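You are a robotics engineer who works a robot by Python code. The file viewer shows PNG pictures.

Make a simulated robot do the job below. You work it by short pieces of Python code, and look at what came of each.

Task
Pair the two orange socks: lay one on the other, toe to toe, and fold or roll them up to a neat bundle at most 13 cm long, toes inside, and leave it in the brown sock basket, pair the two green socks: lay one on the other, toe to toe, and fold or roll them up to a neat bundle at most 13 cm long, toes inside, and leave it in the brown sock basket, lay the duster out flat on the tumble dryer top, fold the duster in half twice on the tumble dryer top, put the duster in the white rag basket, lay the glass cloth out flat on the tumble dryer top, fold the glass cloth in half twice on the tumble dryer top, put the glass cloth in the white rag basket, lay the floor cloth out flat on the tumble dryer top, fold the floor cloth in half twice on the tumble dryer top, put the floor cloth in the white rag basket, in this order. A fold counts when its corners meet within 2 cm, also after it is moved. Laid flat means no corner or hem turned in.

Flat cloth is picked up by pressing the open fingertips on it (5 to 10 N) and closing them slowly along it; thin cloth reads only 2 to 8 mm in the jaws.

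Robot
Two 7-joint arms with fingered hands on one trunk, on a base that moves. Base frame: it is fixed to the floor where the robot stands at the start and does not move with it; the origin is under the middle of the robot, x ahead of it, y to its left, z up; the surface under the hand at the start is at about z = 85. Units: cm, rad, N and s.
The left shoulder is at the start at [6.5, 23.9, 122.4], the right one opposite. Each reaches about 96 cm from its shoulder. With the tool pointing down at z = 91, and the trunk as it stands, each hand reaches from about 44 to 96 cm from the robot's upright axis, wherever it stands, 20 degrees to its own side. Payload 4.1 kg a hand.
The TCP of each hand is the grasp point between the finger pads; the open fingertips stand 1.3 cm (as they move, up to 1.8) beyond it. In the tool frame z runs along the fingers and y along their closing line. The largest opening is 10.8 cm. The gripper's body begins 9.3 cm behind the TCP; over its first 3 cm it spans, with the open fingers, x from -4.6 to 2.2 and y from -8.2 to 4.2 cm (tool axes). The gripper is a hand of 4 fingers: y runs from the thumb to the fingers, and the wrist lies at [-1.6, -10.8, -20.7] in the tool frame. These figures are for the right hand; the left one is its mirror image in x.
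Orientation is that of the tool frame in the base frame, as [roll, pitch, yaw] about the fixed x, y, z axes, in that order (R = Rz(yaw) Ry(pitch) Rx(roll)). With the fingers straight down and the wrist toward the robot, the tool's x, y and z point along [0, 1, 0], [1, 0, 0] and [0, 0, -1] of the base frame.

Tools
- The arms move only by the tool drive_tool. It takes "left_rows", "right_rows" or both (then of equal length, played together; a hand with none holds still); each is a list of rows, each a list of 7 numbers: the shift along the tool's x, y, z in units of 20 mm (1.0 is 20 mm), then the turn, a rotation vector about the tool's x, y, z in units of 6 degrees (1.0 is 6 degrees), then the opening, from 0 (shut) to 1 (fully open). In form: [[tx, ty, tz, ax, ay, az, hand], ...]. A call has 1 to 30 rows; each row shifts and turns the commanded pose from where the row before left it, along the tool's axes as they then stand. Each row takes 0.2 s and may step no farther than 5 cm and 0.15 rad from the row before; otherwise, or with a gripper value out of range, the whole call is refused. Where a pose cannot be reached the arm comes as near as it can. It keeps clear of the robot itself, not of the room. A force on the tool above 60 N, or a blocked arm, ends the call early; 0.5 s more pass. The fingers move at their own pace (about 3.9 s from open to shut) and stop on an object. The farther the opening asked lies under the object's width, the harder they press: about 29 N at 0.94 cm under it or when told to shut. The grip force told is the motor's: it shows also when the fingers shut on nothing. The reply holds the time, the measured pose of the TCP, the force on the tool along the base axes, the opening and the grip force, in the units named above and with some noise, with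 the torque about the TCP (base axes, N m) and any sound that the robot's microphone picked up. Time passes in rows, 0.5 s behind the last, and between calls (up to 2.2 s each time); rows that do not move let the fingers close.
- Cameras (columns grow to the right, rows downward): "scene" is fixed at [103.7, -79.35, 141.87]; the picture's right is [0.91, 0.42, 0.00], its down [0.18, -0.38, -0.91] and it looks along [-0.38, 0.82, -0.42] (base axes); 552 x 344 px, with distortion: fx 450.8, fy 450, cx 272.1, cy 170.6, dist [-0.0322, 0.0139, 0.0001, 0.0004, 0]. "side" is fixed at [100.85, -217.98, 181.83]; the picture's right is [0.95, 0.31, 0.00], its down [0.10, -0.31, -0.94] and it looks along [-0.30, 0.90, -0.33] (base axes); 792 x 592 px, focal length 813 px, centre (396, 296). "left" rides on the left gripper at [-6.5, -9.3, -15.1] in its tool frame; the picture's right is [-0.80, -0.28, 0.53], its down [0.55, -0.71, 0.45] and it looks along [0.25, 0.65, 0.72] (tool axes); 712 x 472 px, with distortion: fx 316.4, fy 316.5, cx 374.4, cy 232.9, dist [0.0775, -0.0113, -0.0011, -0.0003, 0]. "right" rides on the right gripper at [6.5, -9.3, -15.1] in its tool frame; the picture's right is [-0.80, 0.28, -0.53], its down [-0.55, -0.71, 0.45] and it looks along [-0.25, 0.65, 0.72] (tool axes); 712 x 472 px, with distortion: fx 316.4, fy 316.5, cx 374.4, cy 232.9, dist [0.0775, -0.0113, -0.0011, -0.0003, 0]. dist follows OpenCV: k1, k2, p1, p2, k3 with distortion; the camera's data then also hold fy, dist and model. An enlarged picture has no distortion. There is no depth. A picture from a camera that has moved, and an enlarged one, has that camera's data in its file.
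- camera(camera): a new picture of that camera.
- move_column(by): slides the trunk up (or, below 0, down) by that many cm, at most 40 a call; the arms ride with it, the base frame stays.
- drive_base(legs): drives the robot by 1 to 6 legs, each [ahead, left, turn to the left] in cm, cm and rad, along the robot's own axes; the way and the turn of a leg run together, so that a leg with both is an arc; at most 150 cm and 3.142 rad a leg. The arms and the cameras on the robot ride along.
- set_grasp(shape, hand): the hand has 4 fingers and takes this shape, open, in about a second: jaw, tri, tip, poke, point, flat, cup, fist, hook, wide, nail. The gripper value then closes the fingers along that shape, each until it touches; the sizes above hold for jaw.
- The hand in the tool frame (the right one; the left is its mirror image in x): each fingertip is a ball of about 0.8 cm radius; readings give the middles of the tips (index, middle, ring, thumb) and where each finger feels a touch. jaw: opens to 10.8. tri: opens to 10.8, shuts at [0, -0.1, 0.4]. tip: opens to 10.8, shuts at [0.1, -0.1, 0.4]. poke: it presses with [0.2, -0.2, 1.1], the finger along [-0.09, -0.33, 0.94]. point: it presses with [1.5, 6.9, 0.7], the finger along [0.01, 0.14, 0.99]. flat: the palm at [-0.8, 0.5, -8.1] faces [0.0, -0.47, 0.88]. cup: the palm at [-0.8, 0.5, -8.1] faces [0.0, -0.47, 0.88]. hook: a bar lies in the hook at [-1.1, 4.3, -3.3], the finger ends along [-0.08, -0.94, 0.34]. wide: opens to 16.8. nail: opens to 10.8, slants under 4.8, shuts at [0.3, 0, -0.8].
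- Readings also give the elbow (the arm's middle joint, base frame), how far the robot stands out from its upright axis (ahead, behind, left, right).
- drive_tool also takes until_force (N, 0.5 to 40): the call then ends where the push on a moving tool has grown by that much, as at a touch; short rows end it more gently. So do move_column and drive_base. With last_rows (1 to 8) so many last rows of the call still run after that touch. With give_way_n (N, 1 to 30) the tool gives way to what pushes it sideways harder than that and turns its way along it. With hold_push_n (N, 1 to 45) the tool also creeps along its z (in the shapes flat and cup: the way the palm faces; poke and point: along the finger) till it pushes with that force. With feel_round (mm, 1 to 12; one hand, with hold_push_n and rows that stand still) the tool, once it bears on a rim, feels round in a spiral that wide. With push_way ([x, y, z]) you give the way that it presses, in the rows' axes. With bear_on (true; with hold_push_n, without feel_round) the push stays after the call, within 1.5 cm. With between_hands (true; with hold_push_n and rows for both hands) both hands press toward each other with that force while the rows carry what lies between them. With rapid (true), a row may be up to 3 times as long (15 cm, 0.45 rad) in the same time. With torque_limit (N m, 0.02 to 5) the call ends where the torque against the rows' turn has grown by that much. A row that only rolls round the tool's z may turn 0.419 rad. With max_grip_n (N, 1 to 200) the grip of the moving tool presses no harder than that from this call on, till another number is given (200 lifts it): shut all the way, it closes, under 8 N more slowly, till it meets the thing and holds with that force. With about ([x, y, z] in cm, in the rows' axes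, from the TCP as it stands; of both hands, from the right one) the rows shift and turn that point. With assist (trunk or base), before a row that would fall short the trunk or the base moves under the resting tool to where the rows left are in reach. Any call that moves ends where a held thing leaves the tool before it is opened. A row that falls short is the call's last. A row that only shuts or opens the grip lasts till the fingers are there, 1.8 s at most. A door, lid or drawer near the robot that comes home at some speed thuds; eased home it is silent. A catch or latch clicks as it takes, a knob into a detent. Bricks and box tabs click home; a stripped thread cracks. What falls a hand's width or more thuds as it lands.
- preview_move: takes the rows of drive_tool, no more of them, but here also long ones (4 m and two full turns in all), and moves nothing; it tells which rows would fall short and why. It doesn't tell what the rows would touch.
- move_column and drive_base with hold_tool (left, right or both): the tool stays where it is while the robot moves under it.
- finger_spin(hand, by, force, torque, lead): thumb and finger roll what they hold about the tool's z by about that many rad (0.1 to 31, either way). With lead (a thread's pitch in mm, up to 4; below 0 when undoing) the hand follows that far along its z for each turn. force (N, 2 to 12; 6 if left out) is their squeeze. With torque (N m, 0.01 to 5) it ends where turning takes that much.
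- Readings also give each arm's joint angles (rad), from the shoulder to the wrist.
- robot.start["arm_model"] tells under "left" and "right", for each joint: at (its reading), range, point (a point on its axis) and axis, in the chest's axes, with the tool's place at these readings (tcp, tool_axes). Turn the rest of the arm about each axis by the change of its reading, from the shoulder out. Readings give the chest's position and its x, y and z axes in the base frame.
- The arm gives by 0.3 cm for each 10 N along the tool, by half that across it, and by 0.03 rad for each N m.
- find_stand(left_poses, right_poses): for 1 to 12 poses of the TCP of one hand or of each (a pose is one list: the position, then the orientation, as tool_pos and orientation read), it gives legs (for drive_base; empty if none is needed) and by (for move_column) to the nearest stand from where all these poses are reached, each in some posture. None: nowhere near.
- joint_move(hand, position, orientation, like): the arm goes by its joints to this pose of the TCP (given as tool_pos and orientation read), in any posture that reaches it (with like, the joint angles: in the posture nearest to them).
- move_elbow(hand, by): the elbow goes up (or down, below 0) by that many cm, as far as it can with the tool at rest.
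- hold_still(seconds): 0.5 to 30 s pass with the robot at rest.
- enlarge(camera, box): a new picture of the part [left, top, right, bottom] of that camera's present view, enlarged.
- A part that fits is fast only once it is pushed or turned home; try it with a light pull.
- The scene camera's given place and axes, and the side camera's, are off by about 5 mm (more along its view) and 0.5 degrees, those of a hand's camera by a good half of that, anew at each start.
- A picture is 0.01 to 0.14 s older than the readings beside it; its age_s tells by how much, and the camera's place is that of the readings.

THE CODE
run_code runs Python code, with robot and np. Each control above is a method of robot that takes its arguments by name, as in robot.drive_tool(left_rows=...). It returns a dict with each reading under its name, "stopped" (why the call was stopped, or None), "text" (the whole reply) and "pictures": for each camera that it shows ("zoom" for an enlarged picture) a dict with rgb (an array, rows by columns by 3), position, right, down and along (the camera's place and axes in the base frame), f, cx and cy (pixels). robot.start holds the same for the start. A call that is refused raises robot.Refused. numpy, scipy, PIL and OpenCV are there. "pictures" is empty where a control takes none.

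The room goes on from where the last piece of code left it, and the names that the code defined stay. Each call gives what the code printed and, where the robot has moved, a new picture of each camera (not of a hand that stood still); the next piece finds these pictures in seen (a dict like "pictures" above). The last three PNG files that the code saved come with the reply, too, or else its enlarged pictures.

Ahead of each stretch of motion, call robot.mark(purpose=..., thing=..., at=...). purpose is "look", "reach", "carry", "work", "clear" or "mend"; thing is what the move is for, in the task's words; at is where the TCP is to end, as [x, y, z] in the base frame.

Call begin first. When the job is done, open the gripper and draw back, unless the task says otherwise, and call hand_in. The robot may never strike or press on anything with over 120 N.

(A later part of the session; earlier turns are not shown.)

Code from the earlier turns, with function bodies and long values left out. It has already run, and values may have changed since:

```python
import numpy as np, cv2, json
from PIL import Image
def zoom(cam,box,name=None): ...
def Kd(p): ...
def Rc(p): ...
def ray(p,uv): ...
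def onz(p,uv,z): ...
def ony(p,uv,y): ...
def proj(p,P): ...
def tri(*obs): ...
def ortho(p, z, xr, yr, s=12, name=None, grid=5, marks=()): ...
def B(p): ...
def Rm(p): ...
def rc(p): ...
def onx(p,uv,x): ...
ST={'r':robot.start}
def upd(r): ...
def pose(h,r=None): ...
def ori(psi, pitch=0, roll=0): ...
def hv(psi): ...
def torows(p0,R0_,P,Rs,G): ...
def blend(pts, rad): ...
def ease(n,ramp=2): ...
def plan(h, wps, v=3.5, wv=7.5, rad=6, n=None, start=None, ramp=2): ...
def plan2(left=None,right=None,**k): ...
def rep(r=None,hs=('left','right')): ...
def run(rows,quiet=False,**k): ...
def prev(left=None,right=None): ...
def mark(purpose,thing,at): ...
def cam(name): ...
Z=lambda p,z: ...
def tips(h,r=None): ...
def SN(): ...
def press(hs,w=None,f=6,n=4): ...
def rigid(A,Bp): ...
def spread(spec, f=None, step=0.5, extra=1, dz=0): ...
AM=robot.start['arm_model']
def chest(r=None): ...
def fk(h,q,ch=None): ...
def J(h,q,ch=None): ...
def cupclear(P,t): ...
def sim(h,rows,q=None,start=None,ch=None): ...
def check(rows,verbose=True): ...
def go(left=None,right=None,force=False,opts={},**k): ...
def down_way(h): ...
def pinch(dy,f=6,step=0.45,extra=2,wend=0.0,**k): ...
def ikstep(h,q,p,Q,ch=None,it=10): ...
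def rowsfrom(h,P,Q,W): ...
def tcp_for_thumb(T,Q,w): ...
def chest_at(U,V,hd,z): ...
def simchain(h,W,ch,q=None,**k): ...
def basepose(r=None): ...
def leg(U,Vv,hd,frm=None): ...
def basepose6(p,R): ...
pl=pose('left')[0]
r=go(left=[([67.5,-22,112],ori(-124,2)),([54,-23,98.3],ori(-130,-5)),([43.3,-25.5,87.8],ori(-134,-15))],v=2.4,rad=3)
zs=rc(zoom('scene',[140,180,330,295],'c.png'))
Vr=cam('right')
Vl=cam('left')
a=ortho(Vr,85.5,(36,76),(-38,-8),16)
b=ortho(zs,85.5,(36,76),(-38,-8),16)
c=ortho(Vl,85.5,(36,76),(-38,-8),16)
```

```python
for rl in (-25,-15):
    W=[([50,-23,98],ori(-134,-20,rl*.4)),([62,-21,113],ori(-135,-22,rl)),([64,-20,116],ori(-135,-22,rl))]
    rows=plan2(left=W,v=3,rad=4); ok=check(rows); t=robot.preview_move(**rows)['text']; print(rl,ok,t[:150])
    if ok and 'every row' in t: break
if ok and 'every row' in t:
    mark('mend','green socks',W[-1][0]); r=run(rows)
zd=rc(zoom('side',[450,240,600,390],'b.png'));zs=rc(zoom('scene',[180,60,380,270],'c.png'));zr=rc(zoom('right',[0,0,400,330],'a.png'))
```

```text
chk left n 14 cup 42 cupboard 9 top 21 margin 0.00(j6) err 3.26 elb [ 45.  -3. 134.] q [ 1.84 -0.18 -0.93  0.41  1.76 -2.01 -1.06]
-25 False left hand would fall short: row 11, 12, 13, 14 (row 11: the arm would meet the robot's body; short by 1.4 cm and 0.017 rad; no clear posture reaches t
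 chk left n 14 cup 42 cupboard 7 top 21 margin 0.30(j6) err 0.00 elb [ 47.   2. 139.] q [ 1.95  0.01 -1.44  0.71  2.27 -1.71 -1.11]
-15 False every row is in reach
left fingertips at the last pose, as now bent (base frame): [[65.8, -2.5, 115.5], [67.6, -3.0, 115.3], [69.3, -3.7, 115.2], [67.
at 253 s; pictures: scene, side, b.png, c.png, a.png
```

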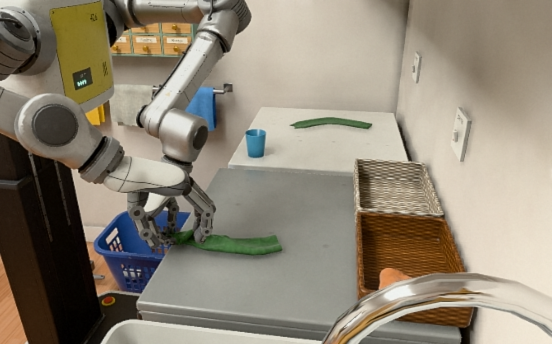

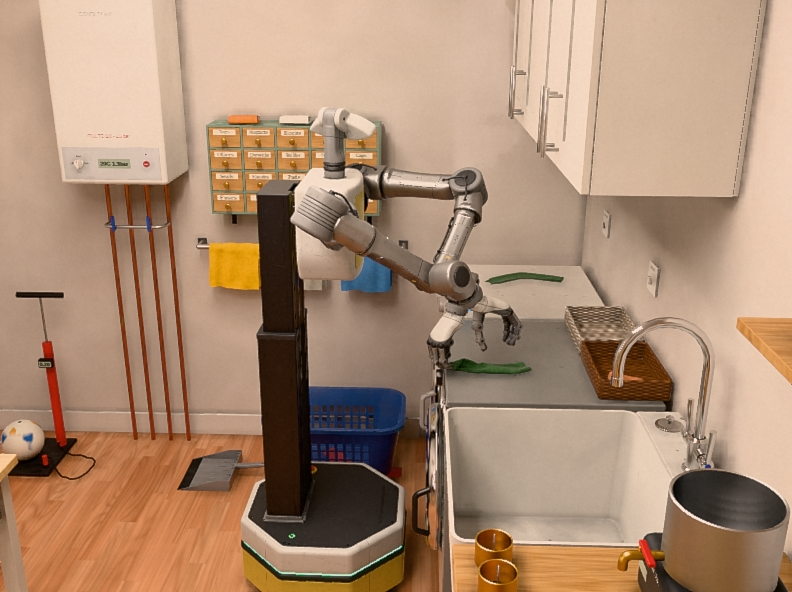

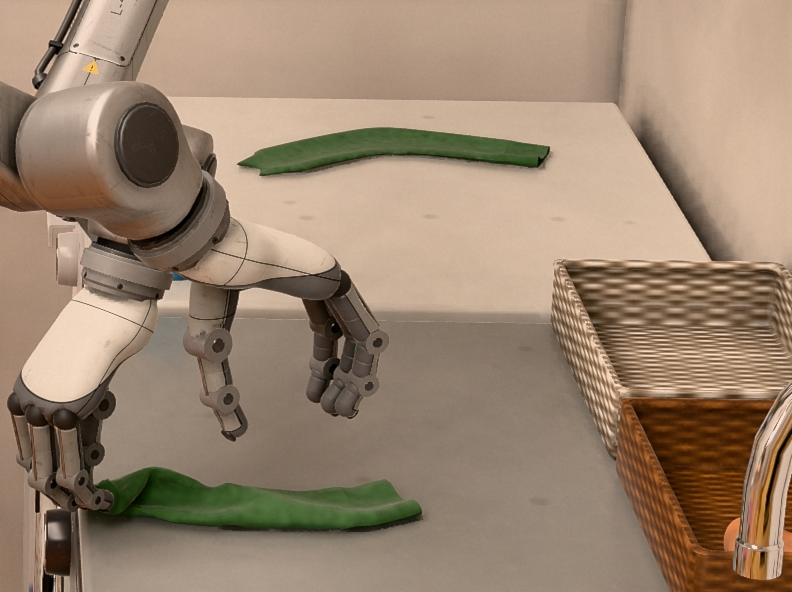

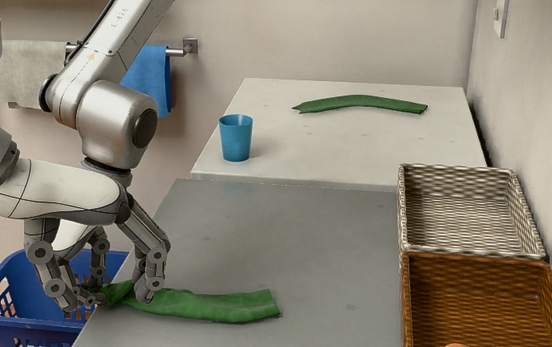

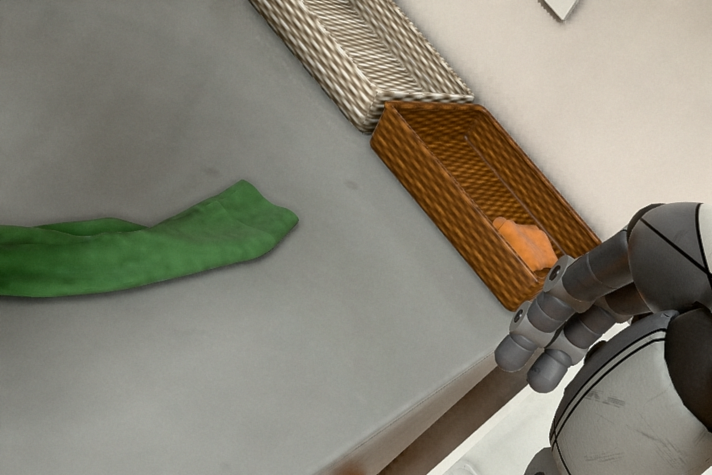

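```python
for rl in (-22,-18,-15):
    W=[([50,-22.5,98],ori(-134,-20,rl*.4)),([60,-19,111],ori(-135,-22,rl)),([62,-17,115],ori(-135,-22,rl))]
    rows=plan2(left=W,v=3,rad=4); ok=check(rows); t=robot.preview_move(**rows)['text']; print(rl,ok,t[:150])
    if ok and 'every row' in t: break
if ok and 'every row' in t:
    mark('mend','green socks',W[-1][0]); r=run(rows)
zd=rc(zoom('side',[450,240,600,390],'b.png'));zs=rc(zoom('scene',[180,60,380,270],'c.png'));zr=rc(zoom('right',[0,0,400,330],'a.png'))
```

```text
chk left n 14 cup 42 cupboard 9 top 21 margin 0.28(j6) err 0.00 elb [ 48.   4. 139.] q [ 1.93  0.08 -1.47  0.85  2.33 -1.72 -1.01]
-22 True every row is in reach
left fingertips at the last pose, as now bent (base frame): [[63.0, -0.2, 114.6], [64.8, -0.6, 114.2], [66.5, -1.2, 113.9], [64.
left p [ 61.91 -17.12 115.04] psi -135.3 z [-0.02  0.52 -0.86] w 0.48 gf 15.1 F [-3.18 -0.98  0.3 ] elb [ 48.   5. 139.] q [ 1.92  0.07 -1.46  0.84  2.32 -1.73 -1.  ]
at 258 s; pictures: scene, left, side, b.png, c.png, a.png
```

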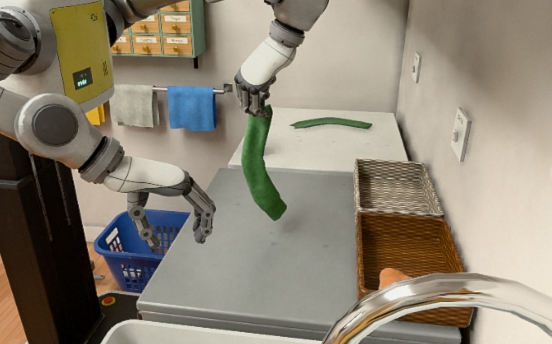

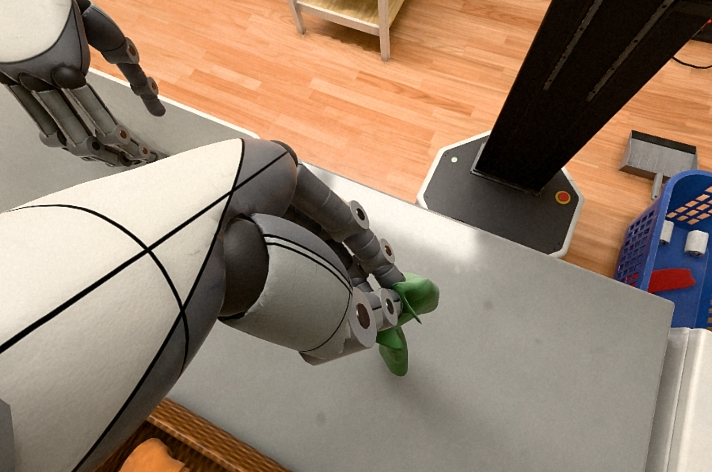

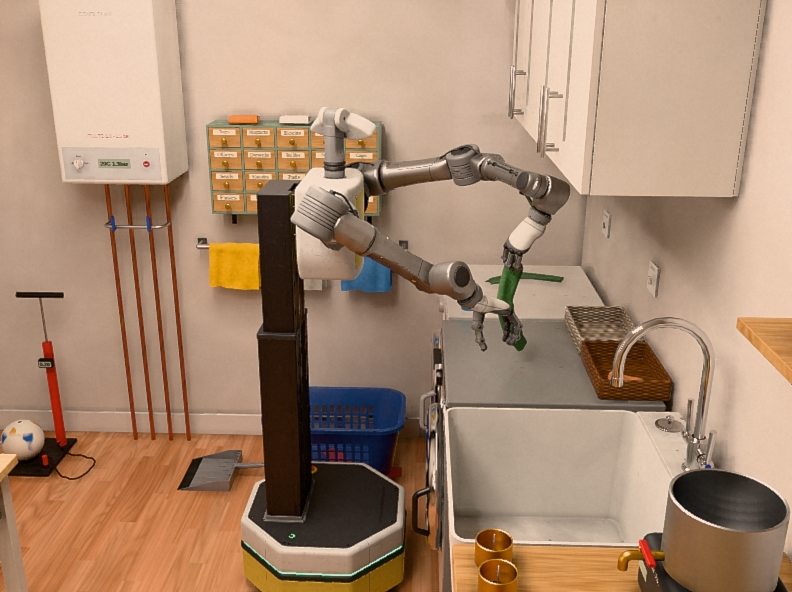

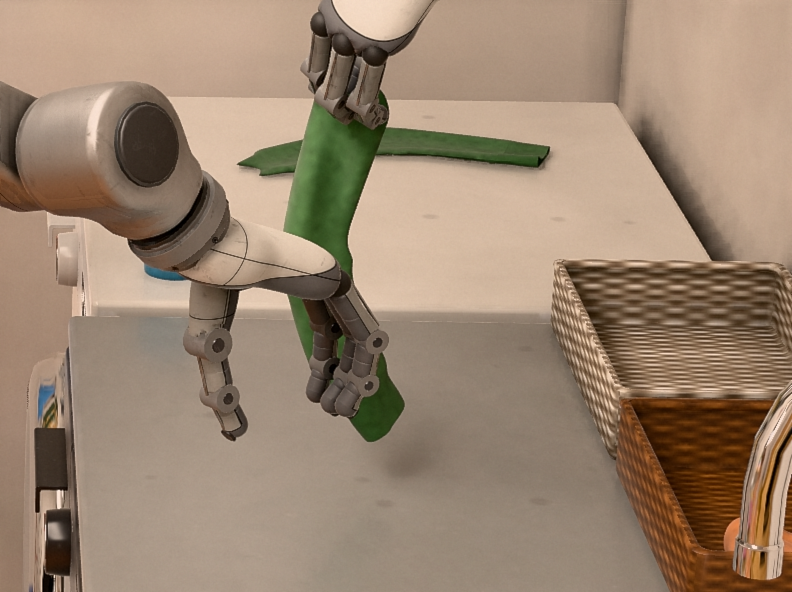

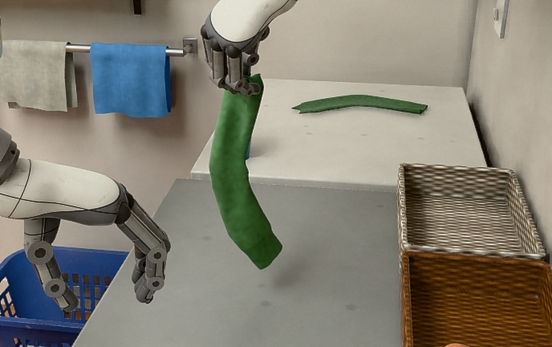

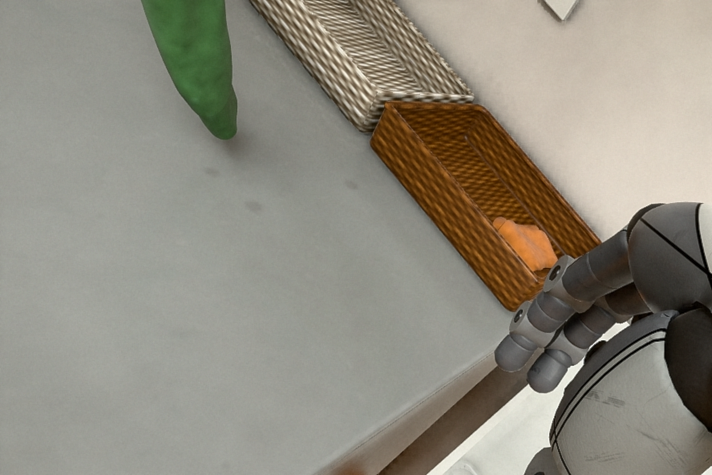

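```python
import inspect
rep()
s=cam('scene'); sd=cam('side'); l=cam('left'); r_=cam('right')
from PIL import Image
Image.fromarray(s['rgb']).resize((1104,688),Image.LANCZOS).save('a.png')
Image.fromarray(sd['rgb']).save('b.png')
Image.fromarray(np.vstack([l['rgb'],r_['rgb']])).save('c.png')
```

```text
left p [ 61.91 -17.12 115.04] psi -135.3 z [-0.02  0.52 -0.86] w 0.48 gf 15.1 F [-3.18 -0.98  0.3 ] elb [ 48.   5. 139.] q [ 1.92  0.07 -1.46  0.84  2.32 -1.73 -1.  ]
right p [ 55.   -49.15 104.02] psi 25.1 z [ 0.12  0.06 -0.99] w 4.96 gf 0.1 F [ 1.53 -0.11 -2.8 ] elb [ 14. -63. 140.] q [ 0.69  1.96 -1.19  2.27  1.17 -0.21  0.46]
at 259 s; pictures: a.png, b.png, c.png
```

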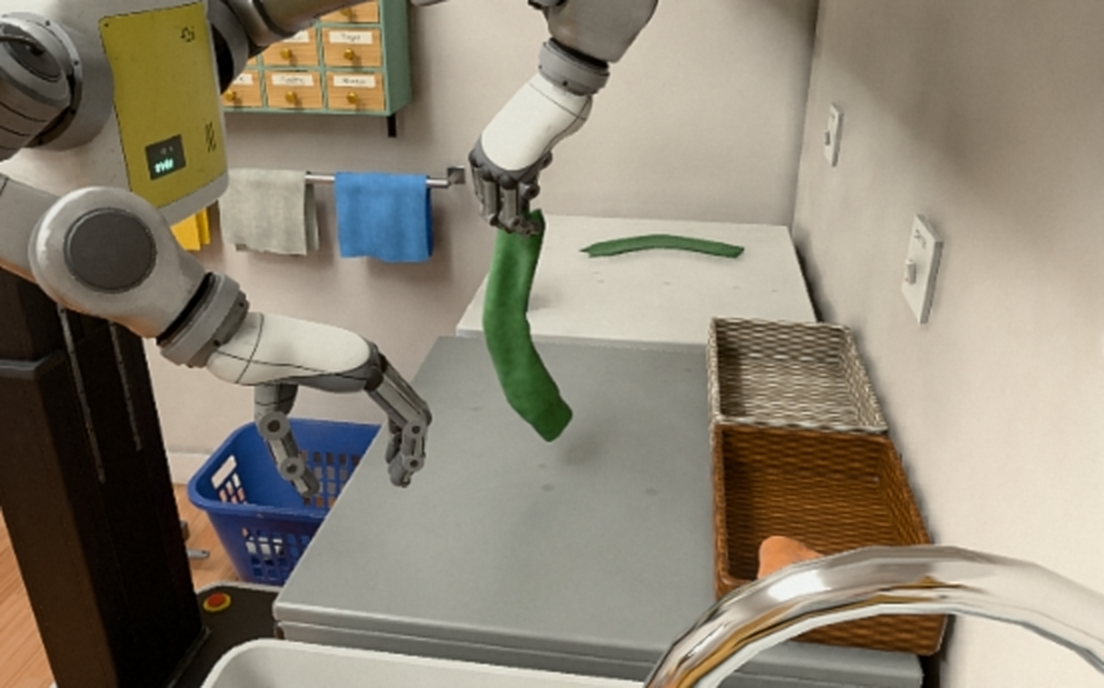

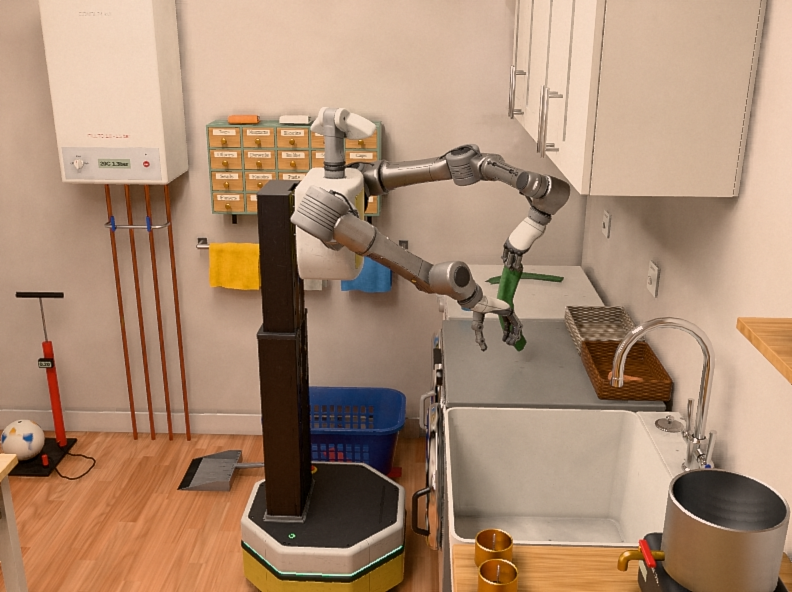

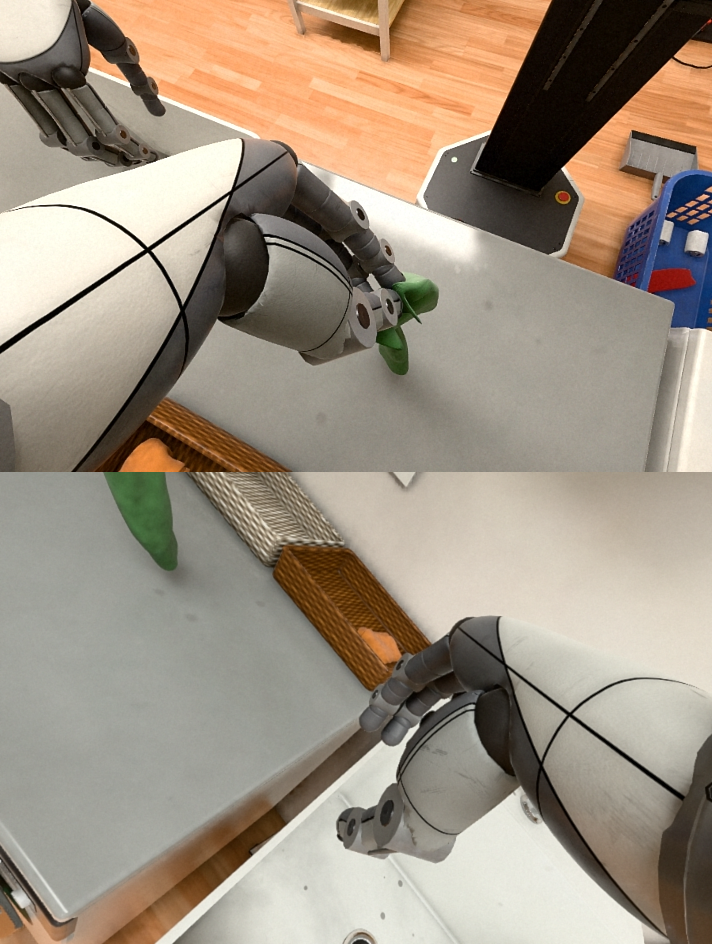

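```python
z1=zoom('scene',[200,80,340,240],'a.png')
z2=zoom('side',[470,240,570,370],'b.png')
z3=zoom('left',[340,250,480,390],'c.png')
```

```text
at 259 s; pictures: a.png, b.png, c.png
```

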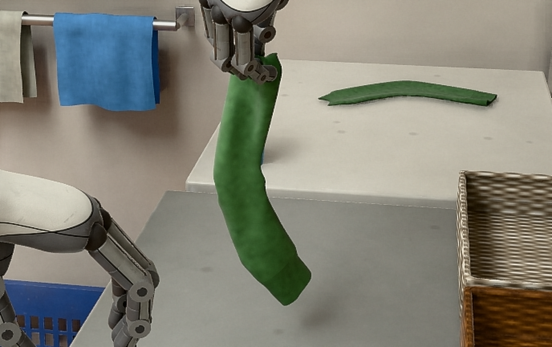

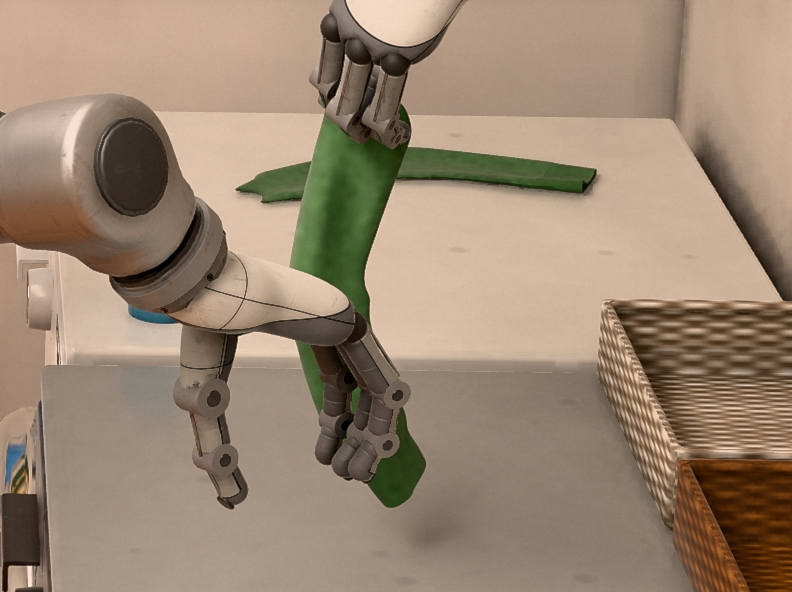

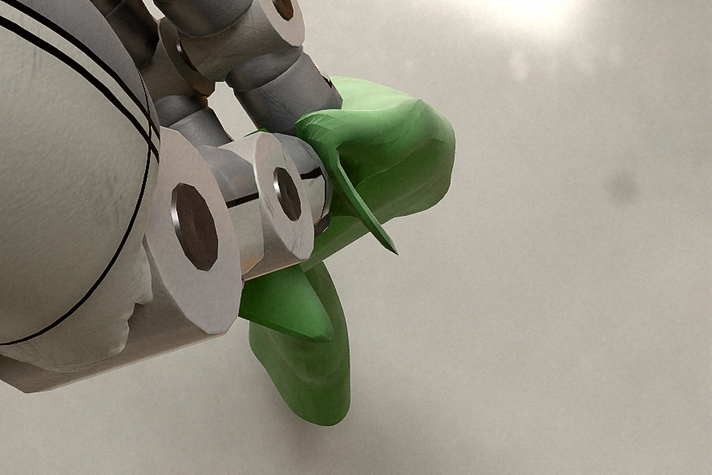

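```python
z4=zoom('right',[70,0,220,120],'a.png')
z1=rc(z1);z2=rc(z2);z3=rc(z3);z4=rc(z4)
print(z4['rgb'].shape, z1['rgb'].shape)
```

```text
(475, 712, 3) (347, 552, 3)
at 259 s; pictures: a.png
```

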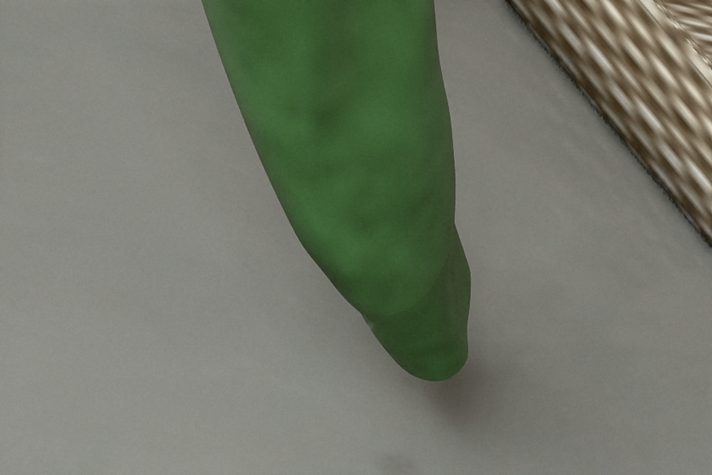

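```python
print(z4['position'],z3['position'],z1['position'],z2['position'])
print(tri((z1,(286,305)),(z2,(395,507)),(z4,(437,380))))
print(tri((z1,(311,275)),(z2,(426,465)),(z4,(470,268))))
print(tri((z1,(311,275)),(z2,(426,465)),(z3,(330,425))))
print(tri((z1,(286,305)),(z2,(395,507)),(z3,(255,345))))
print('heel',tri((z1,(215,178)),(z2,(291,275)),(z3,(453,150))))
for P in ([63,-15,89],[66,-16,92]):
    print(proj(z3,P),proj(z4,P))
```

```text
[ 41.96 -48.03 117.72] [ 63.44 -15.19 133.89] [  78.54 -104.31  141.87] [  38.52 -237.07  181.83]
(array([ 64.83, -17.17,  88.56]), [0.58, 0.58, 0.05])
(array([ 67.03, -14.41,  90.48]), [0.38, 0.51, 0.22])
(array([ 67.11, -12.87,  89.87]), [0.44, 0.44, 0.12])
(array([ 65.23, -16.62,  88.33]), [0.63, 0.78, 0.77])
heel (array([ 57.6 , -13.45, 101.98]), [1.5, 1.37, 0.5])
[[322.19 290.04]] [[332.73 313.34]]
[[263.48 356.36]] [[476.91 253.65]]
at 259 s; pictures: none, as the robot has not moved
```

```python
print(AM['left']['range'])
W=[((67,-10,112.5),ori(-135,-22,-22)),((69,-19,104),ori(-135,-22,-20)),((61,-27,95),ori(-140,-20,-10)),((50,-27,90),ori(-140,-18,0)),((42,-25,88),ori(-140,-15,0))]
for k in range(1,6):
    rows=plan2(left=W[:k],v=2.5); print(check(rows))
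print(robot.preview_move(**plan2(left=W,n=30))['text'][:400])
```

```text
[[-1.15192, 2.96706], [-0.40143, 2.56563], [-2.56563, 2.56563], [0.03491, 2.51327], [-2.86234, 2.86234], [-2.00713, 2.00713], [-3.00197, 3.00197]]
 chk left n 6 cup 44 cupboard 9 top 44 margin 0.26(j6) err 0.00 elb [ 50.   9. 137.] q [ 1.84  0.17 -1.5   0.84  2.27 -1.75 -1.13]
True
 chk left n 10 cup 38 cupboard 9 top 36 margin 0.12(j6) err 7.40 elb [ 49.   3. 126.] q [ 1.57 -0.09 -0.96  0.67  1.55 -1.87 -1.09]
False
 chk left n 16 cup 39 cupboard 9 top 28 margin 0.07(j2) err 5.91 elb [ 44.  -3. 122.] q [ 1.52 -0.3  -1.06  0.58  1.54 -1.61 -1.23]
False
 chk left n 20 cup 43 cupboard 9 top 23 margin 0.00(j2) err 2.49 elb [ 42.  -5. 138.] q [ 2.09 -0.21 -2.09  1.27  2.86 -0.64 -1.39]
False
 chk left n 23 cup 20 cupboard 9 top 21 margin 0.00(j2) err 2.42 elb [ 46.  11. 109.] q [ 1.08 -0.   -1.28  1.71  1.26 -1.43 -0.63]
False
left hand would fall short: row 8, 9, 10, 11 (row 8: the arm is stretched; short by 1.1 cm and 0.0 rad; another posture of the arm reaches the last pose; with assist the robot looks for a place from which the rows are in reach)
left fingertips at the last pose, as now bent (base frame): [[46.1, -13.1, 87.4], [47.8, -14.0, 87.5], [49.4, -14.9, 87.9], [47.4, -12.5, 88.0]]
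at 259 s; pictures: scene, side
```

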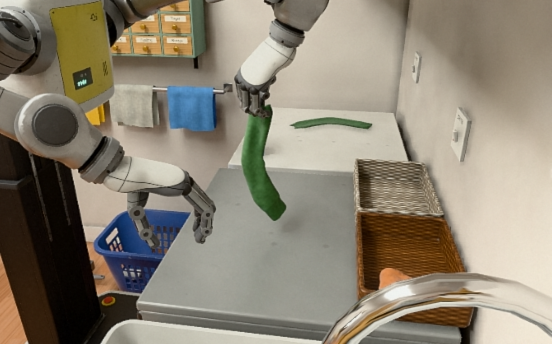

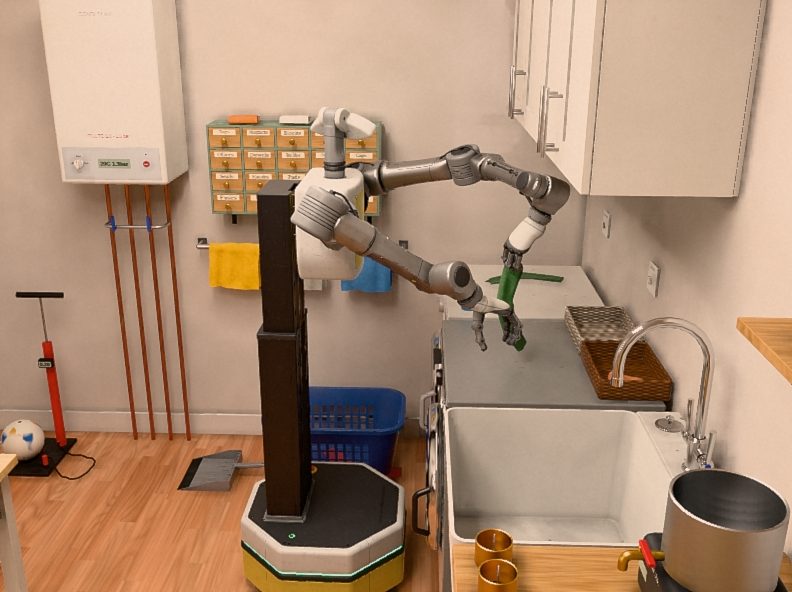

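```python
def tst(h,W,**k):
    rows=plan2(**{h:W},**k); o=sim(h,rows[h+'_rows']); qs=np.array([x[0] for x in o])
    print('err %.2f'%max(x[3] for x in o),'qmin',qs.min(0),'qmax',qs.max(0)); check(rows); return o
W=[((64,-3,112.5),ori(-135,-22,-22)),((65,-12,104),ori(-135,-20,-20)),((59,-20,95),ori(-135,-15,-10)),((50,-23,90),ori(-135,-15,0)),((42,-23,88),ori(-135,-15,0))]
o=tst('left',W,v=2.5)
for x in o: print(x[2].round(1),x[0],x[1][3].round(0))
print(robot.preview_move(**plan2(left=W,n=30))['text'][:400])
```

```text
err 0.00 qmin [ 1.66  0.07 -1.86  0.89  1.73 -1.72 -1.08] qmax [ 1.92  0.38 -1.47  1.8   2.33 -0.57 -0.44]
 chk left n 24 cup 38 cupboard 9 top 21 margin 0.29(j6) err 0.00 elb [ 50.   6. 132.] q [ 1.76  0.07 -1.86  1.8   1.73 -0.57 -0.44]
[ 61.7 -16.5 115.1] [ 1.92  0.1  -1.47  0.89  2.32 -1.72 -1.  ] [ 49.   5. 139.]
[ 61.9 -14.9 114.8] [ 1.91  0.15 -1.48  0.96  2.33 -1.7  -0.99] [ 49.   7. 139.]
[ 62.3 -12.5 114.4] [ 1.89  0.22 -1.5   1.05  2.33 -1.67 -0.99] [ 50.  10. 140.]
[ 62.6 -10.1 113.9] [ 1.88  0.28 -1.51  1.12  2.33 -1.65 -0.99] [ 50.  12. 140.]
[ 63.   -7.7 113.4] [ 1.86  0.34 -1.53  1.19  2.32 -1.63 -1.  ] [ 51.  14. 140.]
[ 63.5  -5.8 112. ] [ 1.84  0.38 -1.55  1.22  2.31 -1.61 -1.02] [ 51.  16. 139.]
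[ 64.   -6.5 109.8] [ 1.81  0.35 -1.55  1.2   2.28 -1.58 -1.04] [ 51.  15. 138.]
[ 64.2  -8.2 108. ] [ 1.79  0.3  -1.55  1.14  2.27 -1.57 -1.05] [ 52.  14. 137.]
[ 64.2 -10.  106.3] [ 1.77  0.24 -1.55  1.08  2.25 -1.56 -1.07] [ 51.  12. 135.]
[ 64.  -11.7 104.5] [ 1.75  0.19 -1.55  1.04  2.24 -1.54 -1.08] [ 51.  10. 134.]
[ 63.4 -13.4 102.8] [ 1.73  0.17 -1.55  1.04  2.22 -1.5  -1.08] [ 51.  10. 133.]
[ 62.6 -15.  101.1] [ 1.71  0.15 -1.55  1.06  2.21 -1.44 -1.08] [ 51.   9. 132.]
[ 61.5 -16.4  99.4] [ 1.7   0.14 -1.56  1.1   2.19 -1.37 -1.07] [ 51.   9. 131.]
[ 60.3 -17.9  97.7] [ 1.68  0.13 -1.57  1.14  2.17 -1.3  -1.05] [ 51.   9. 130.]
[ 58.9 -19.2  96.2] [ 1.66  0.13 -1.58  1.2   2.15 -1.23 -1.04] [ 51.   9. 130.]
[ 57.3 -20.3  94.7] [ 1.66  0.13 -1.6   1.27  2.12 -1.14 -1.  ] [ 51.   9. 129.]
[ 55.4 -21.2  93.4] [ 1.66  0.13 -1.63  1.36  2.08 -1.05 -0.95] [ 51.   9. 129.]
[ 53.4 -22.   92.2] [ 1.66  0.13 -1.66  1.45  2.03 -0.95 -0.89] [ 51.   9. 130.]
[ 51.2 -22.5  91.1] [ 1.68  0.14 -1.71  1.55  1.96 -0.84 -0.81] [ 51.   9. 130.]
[ 48.9 -22.9  90.2] [ 1.7   0.13 -1.75  1.63  1.9  -0.75 -0.72] [ 51.   9. 131.]
[ 46.6 -23.1  89.4] [ 1.72  0.11 -1.79  1.69  1.85 -0.69 -0.64] [ 51.   8. 131.]
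[ 44.2 -23.2  88.7] [ 1.74  0.09 -1.83  1.75  1.79 -0.63 -0.54] [ 51.   7. 131.]
[ 42.6 -23.2  88.3] [ 1.75  0.07 -1.85  1.78  1.75 -0.59 -0.47] [ 50.   7. 132.]
[ 41.8 -23.2  88.1] [ 1.76  0.07 -1.86  1.8   1.73 -0.57 -0.44] [ 50.   6. 132.]
every row is in reach
left fingertips at the last pose, as now bent (base frame): [[45.6, -11.3, 87.4], [47.4, -12.0, 87.5], [49.0, -12.8, 87.9], [46.8, -10.6, 88.0]]
at 259 s; pictures: scene, side
```

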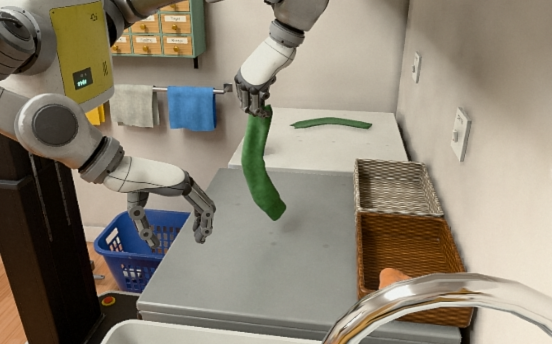

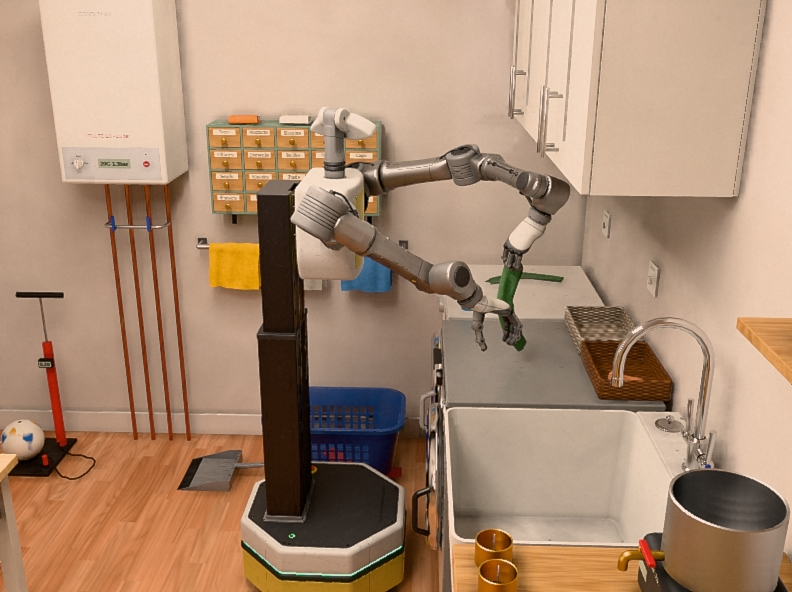

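```python
mark('carry','green sock',(63,-15,101.5))
go(left=[((64,-3,113.5),ori(-135,-22,-22)),((65,-10,106),ori(-135,-21,-21)),((63,-15.5,101.5),ori(-135,-18,-16))],v=2.6,rad=3)
z1=rc(zoom('scene',[200,120,360,260],'a.png'))
z3=rc(zoom('left',[260,200,560,472],'c.png'))
```

```text
chk left n 14 cup 41 cupboard 8 top 34 margin 0.29(j6) err 0.00 elb [ 51.   9. 132.] q [ 1.72  0.14 -1.54  1.04  2.21 -1.45 -1.08]
left p [ 63.04 -15.56 101.5 ] psi -134.8 z [ 0.02  0.4  -0.91] w 0.48 gf 15.2 F [-0.36 -2.39  0.2 ] elb [ 51.   9. 132.] q [ 1.72  0.14 -1.53  1.04  2.2  -1.44 -1.08]
at 263 s; pictures: scene, left, side, a.png, c.png
```

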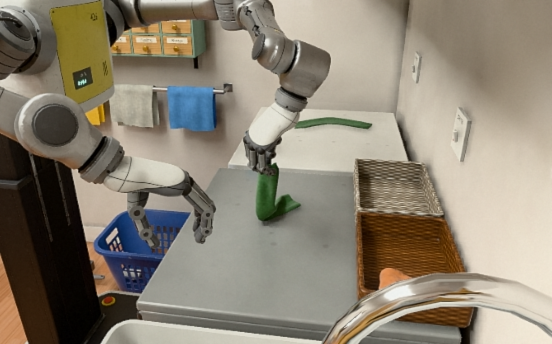

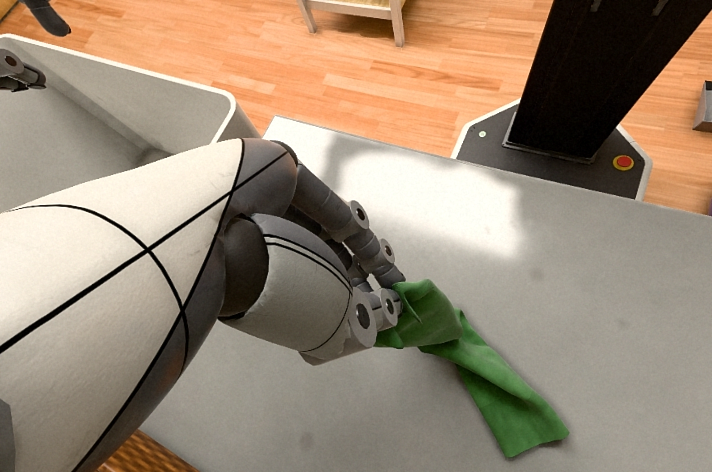

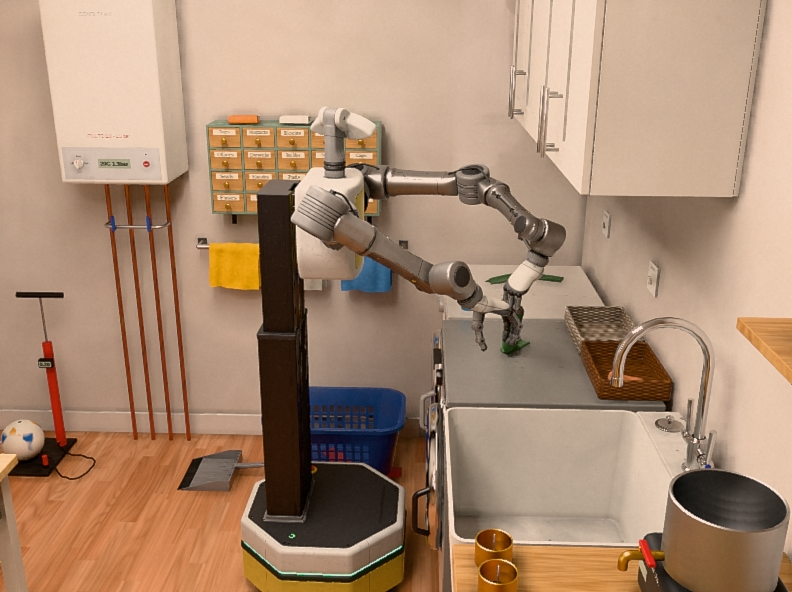

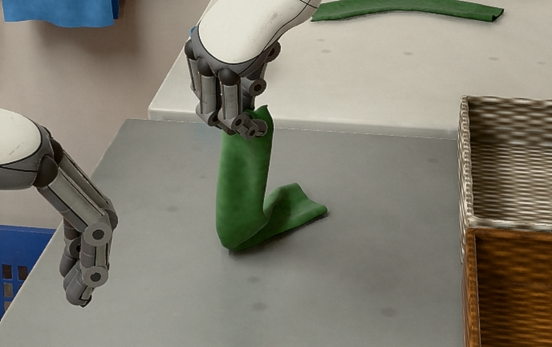

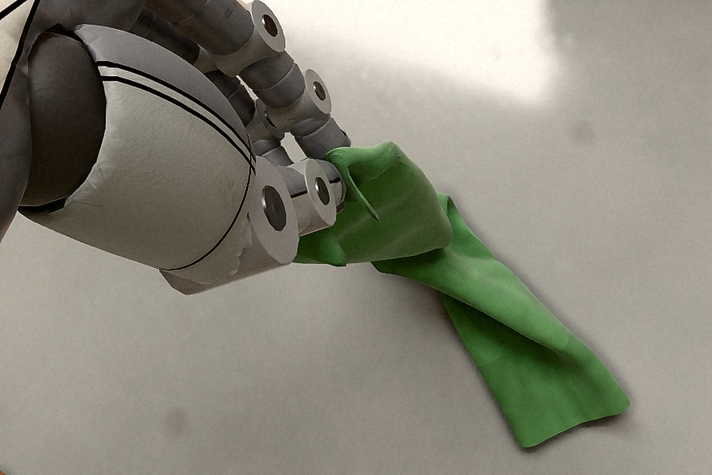

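```python
for ps,pi,ro in [(-200,-25,-15),(-215,-25,-15),(-225,-28,-10),(-225,-28,-20),(-240,-28,-15)]:
    print(ps,pi,ro)
    W=[((64,-9,109),ori(-160,-24,-16)),((65,-12,114),ori(ps,pi,ro))]
    o=tst('left',W,v=2.5)
print(np.round(ori(-135,-22,-22)@np.array([1.6,-10.8,-20.7]),1))
P,A,t,R=fk('left',ST['r']['left_joint angles']); print(P.round(1),R.T@A[6])
```

```text
-200 -25 -15
err 0.00 qmin [ 1.73  0.15 -1.53  1.06  2.01 -1.72 -1.91] qmax [ 1.9   0.29 -1.46  1.39  2.2  -1.45 -1.1 ]
 chk left n 12 cup 41 cupboard 9 top 34 margin 0.29(j6) err 0.00 elb [ 50.  12. 141.] q [ 1.9   0.29 -1.46  1.39  2.01 -1.72 -1.91]
-215 -25 -15
err 0.00 qmin [ 1.73  0.15 -1.53  1.07  1.94 -1.72 -2.11] qmax [ 1.89  0.32 -1.45  1.48  2.2  -1.46 -1.1 ]
 chk left n 14 cup 41 cupboard 10 top 34 margin 0.29(j6) err 0.00 elb [ 50.  13. 141.] q [ 1.89  0.32 -1.45  1.48  1.94 -1.72 -2.11]
-225 -28 -10
err 0.00 qmin [ 1.73  0.15 -1.53  1.07  1.88 -1.65 -2.28] qmax [ 1.86  0.4  -1.42  1.6   2.2  -1.46 -1.1 ]
 chk left n 15 cup 41 cupboard 10 top 34 margin 0.36(j6) err 0.00 elb [ 51.  17. 141.] q [ 1.86  0.4  -1.42  1.6   1.88 -1.64 -2.28]
-225 -28 -20
err 0.00 qmin [ 1.73  0.15 -1.53  1.07  1.84 -1.68 -2.14] qmax [ 1.91  0.34 -1.49  1.6   2.2  -1.46 -1.1 ]
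 chk left n 15 cup 41 cupboard 12 top 34 margin 0.33(j6) err 0.00 elb [ 50.  14. 142.] q [ 1.91  0.34 -1.49  1.6   1.84 -1.67 -2.14]
-240 -28 -15
err 0.00 qmin [ 1.73  0.15 -1.53  1.07  1.78 -1.66 -2.43] qmax [ 1.87  0.42 -1.45  1.69  2.2  -1.46 -1.1 ]
 chk left n 17 cup 41 cupboard 12 top 34 margin 0.35(j6) err 0.00 elb [ 51.  17. 141.] q [ 1.87  0.42 -1.45  1.69  1.78 -1.64 -2.43]
[ 8.7 -4.4 21.3]
[[ 12.   12.9 127.2]
 [ 14.2  19.6 129.6]
 [ 25.4  17.2 130.6]
 [ 51.    8.9 132.1]
 [ 57.6   0.2 130.6]
 [ 70.7 -17.9 123.6]
 [ 68.6 -18.3 118.6]] [ 0.  -0.6 -0.8]
at 263 s; pictures: none, as the robot has not moved
```

```python
mark('mend','green sock',(66,-13,114))
go(left=[((65,-10,109),ori(-160,-24,-16)),((66,-13,114),ori(-215,-25,-15))],v=2.6,wv=7)
z1=rc(zoom('scene',[200,80,360,240],'a.png'))
z2=rc(zoom('side',[470,240,570,370],'b.png'))
z3=rc(zoom('left',[300,220,540,440],'c.png'))
```

```text
chk left n 14 cup 41 cupboard 10 top 34 margin 0.28(j6) err 0.00 elb [ 50.  12. 141.] q [ 1.89  0.28 -1.45  1.41  1.93 -1.73 -2.14]
left p [ 66.09 -12.95 114.04] psi 145.1 z [ 0.48 -0.02 -0.88] w 0.2 gf 15.2 F [-0.86 -1.21 -1.  ] elb [ 50.  12. 141.] q [ 1.9   0.28 -1.47  1.4   1.95 -1.72 -2.15]
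at 267 s; pictures: scene, left, side, a.png, b.png, c.png
```

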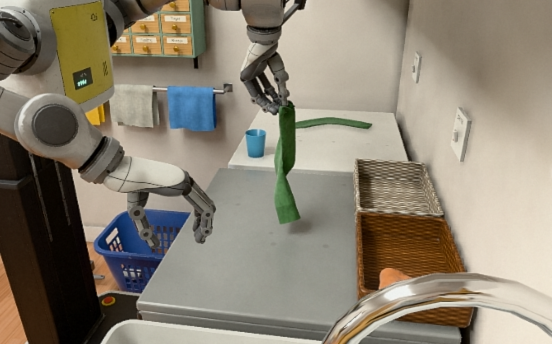

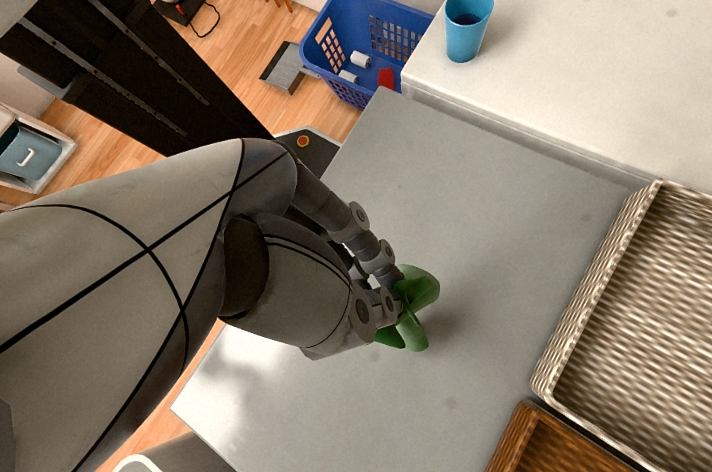

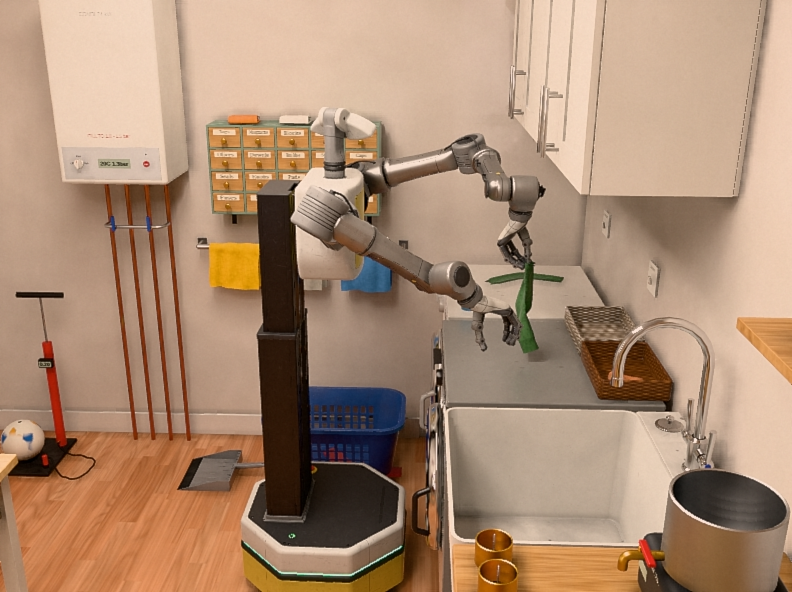

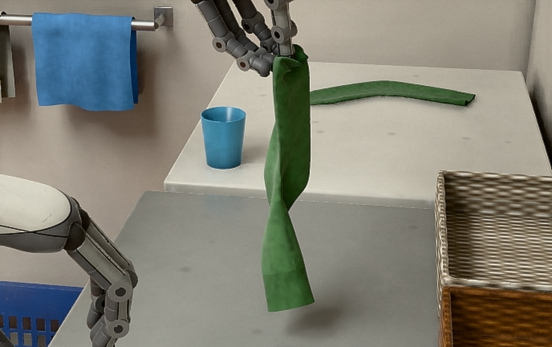

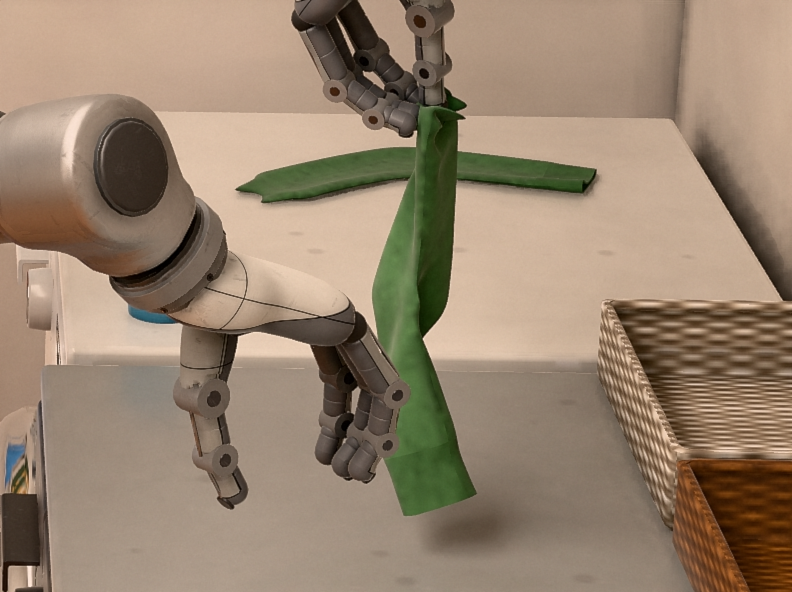

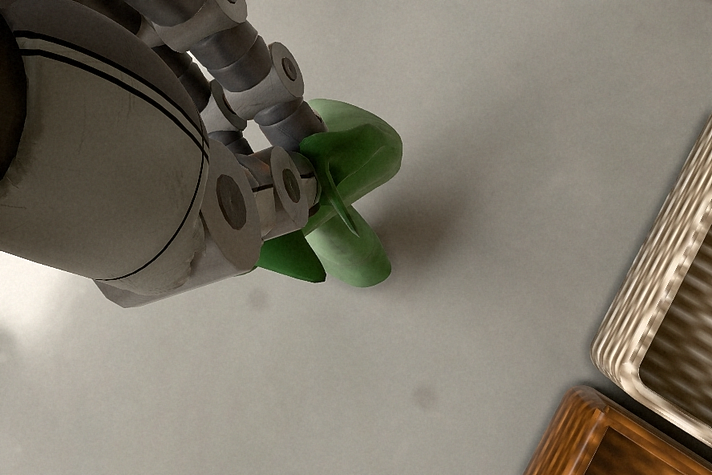

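```python
W1=[((70,-18,113),ori(-255,-26,-14)),((63,-18.5,105.5),ori(-245,-26,-14)),((57,-19,100.5),ori(-215,-24,-12))]
W2=[((50,-21,94.5),ori(-175,-20,-6)),((42,-24,88.5),ori(-150,-15,0))]
o=tst('left',W1+W2,v=2.5,rad=3)
for x in o: print(x[2].round(1),x[0],x[1][3].round(0),x[1][5].round(0))
print(robot.preview_move(**plan2(left=W1+W2,n=30))['text'][:400])
```

```text
err 0.00 qmin [ 1.54  0.07 -1.63  1.38  1.68 -1.72 -2.78] qmax [ 1.9   0.28 -1.47  1.73  1.93 -0.95 -0.76]
 chk left n 25 cup 34 cupboard 10 top 21 margin 0.22(j7) err 0.00 elb [ 51.   9. 124.] q [ 1.54  0.07 -1.63  1.73  1.68 -0.95 -0.76]
[ 66.  -13.4 114.1] [ 1.9   0.28 -1.47  1.4   1.93 -1.72 -2.19] [ 50.  12. 141.] [ 63. -20. 136.]
[ 66.5 -14.  114. ] [ 1.9   0.27 -1.47  1.39  1.9  -1.72 -2.27] [ 50.  11. 140.] [ 63. -20. 136.]
[ 67.2 -14.9 113.8] [ 1.89  0.26 -1.47  1.39  1.86 -1.71 -2.4 ] [ 50.  11. 140.] [ 63. -20. 136.]
[ 67.9 -15.8 113.6] [ 1.88  0.25 -1.47  1.38  1.81 -1.7  -2.52] [ 50.  11. 140.] [ 63. -21. 136.]
[ 68.5 -16.6 113.4] [ 1.87  0.25 -1.47  1.38  1.77 -1.68 -2.64] [ 50.  11. 139.] [ 63. -21. 136.]
[ 68.7 -17.4 112.9] [ 1.86  0.25 -1.47  1.39  1.73 -1.65 -2.76] [ 50.  11. 139.] [ 63. -21. 135.]
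[ 68.3 -18.1 111.8] [ 1.85  0.24 -1.47  1.41  1.71 -1.63 -2.78] [ 51.  11. 138.] [ 62. -21. 134.]
[ 66.8 -18.4 110. ] [ 1.84  0.23 -1.49  1.46  1.71 -1.62 -2.69] [ 51.  11. 138.] [ 61. -22. 132.]
[ 65.1 -18.5 108.2] [ 1.82  0.22 -1.5   1.5   1.71 -1.6  -2.59] [ 51.  11. 137.] [ 59. -22. 131.]
[ 63.5 -18.6 106.5] [ 1.81  0.21 -1.51  1.55  1.71 -1.59 -2.5 ] [ 51.  11. 136.] [ 58. -22. 129.]
[ 61.8 -18.7 104.9] [ 1.79  0.19 -1.52  1.56  1.73 -1.58 -2.38] [ 51.  10. 136.] [ 57. -23. 127.]
[ 60.3 -18.8 103.6] [ 1.78  0.17 -1.52  1.55  1.76 -1.58 -2.24] [ 51.   9. 135.] [ 56. -24. 126.]
[ 58.8 -19.  102.4] [ 1.77  0.14 -1.52  1.55  1.79 -1.57 -2.11] [ 51.   8. 134.] [ 55. -24. 125.]
[ 57.3 -19.2 101.1] [ 1.75  0.12 -1.52  1.54  1.82 -1.55 -1.98] [ 51.   8. 133.] [ 55. -25. 124.]
[ 55.9 -19.4  99.9] [ 1.74  0.1  -1.52  1.53  1.85 -1.53 -1.86] [ 51.   7. 132.] [ 55. -25. 123.]
[ 54.7 -19.7  98.8] [ 1.72  0.09 -1.52  1.52  1.87 -1.5  -1.74] [ 51.   7. 131.] [ 54. -25. 122.]
[ 53.3 -20.1  97.7] [ 1.69  0.09 -1.52  1.52  1.88 -1.45 -1.62] [ 51.   7. 131.] [ 54. -25. 120.]
[ 52.  -20.5  96.5] [ 1.67  0.08 -1.52  1.53  1.89 -1.41 -1.51] [ 51.   7. 130.] [ 54. -25. 119.]
[ 50.7 -20.9  95.4] [ 1.65  0.08 -1.53  1.54  1.89 -1.35 -1.39] [ 51.   8. 129.] [ 54. -25. 118.]
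[ 49.2 -21.4  94.1] [ 1.63  0.08 -1.54  1.56  1.88 -1.28 -1.27] [ 51.   8. 128.] [ 53. -25. 117.]
[ 47.3 -22.   92.7] [ 1.61  0.08 -1.55  1.6   1.85 -1.2  -1.15] [ 51.   8. 127.] [ 51. -24. 116.]
[ 45.5 -22.7  91.3] [ 1.58  0.08 -1.57  1.65  1.81 -1.12 -1.03] [ 51.   8. 126.] [ 50. -24. 114.]
[ 43.6 -23.4  89.9] [ 1.56  0.07 -1.6   1.69  1.76 -1.03 -0.9 ] [ 51.   9. 125.] [ 49. -23. 113.]
[ 42.4 -23.9  89. ] [ 1.55  0.07 -1.62  1.71  1.71 -0.97 -0.81] [ 51.   9. 125.] [ 47. -23. 112.]
[ 41.8 -24.1  88.5] [ 1.54  0.07 -1.63  1.73  1.68 -0.95 -0.76] [ 51.   9. 124.] [ 47. -23. 111.]
every row is in reach
left fingertips at the last pose, as now bent (base frame): [[45.6, -11.9, 87.8], [47.2, -13.0, 88.0], [48.7, -14.1, 88.4], [46.9, -11.6, 88.5]]
at 267 s; pictures: scene, side
```

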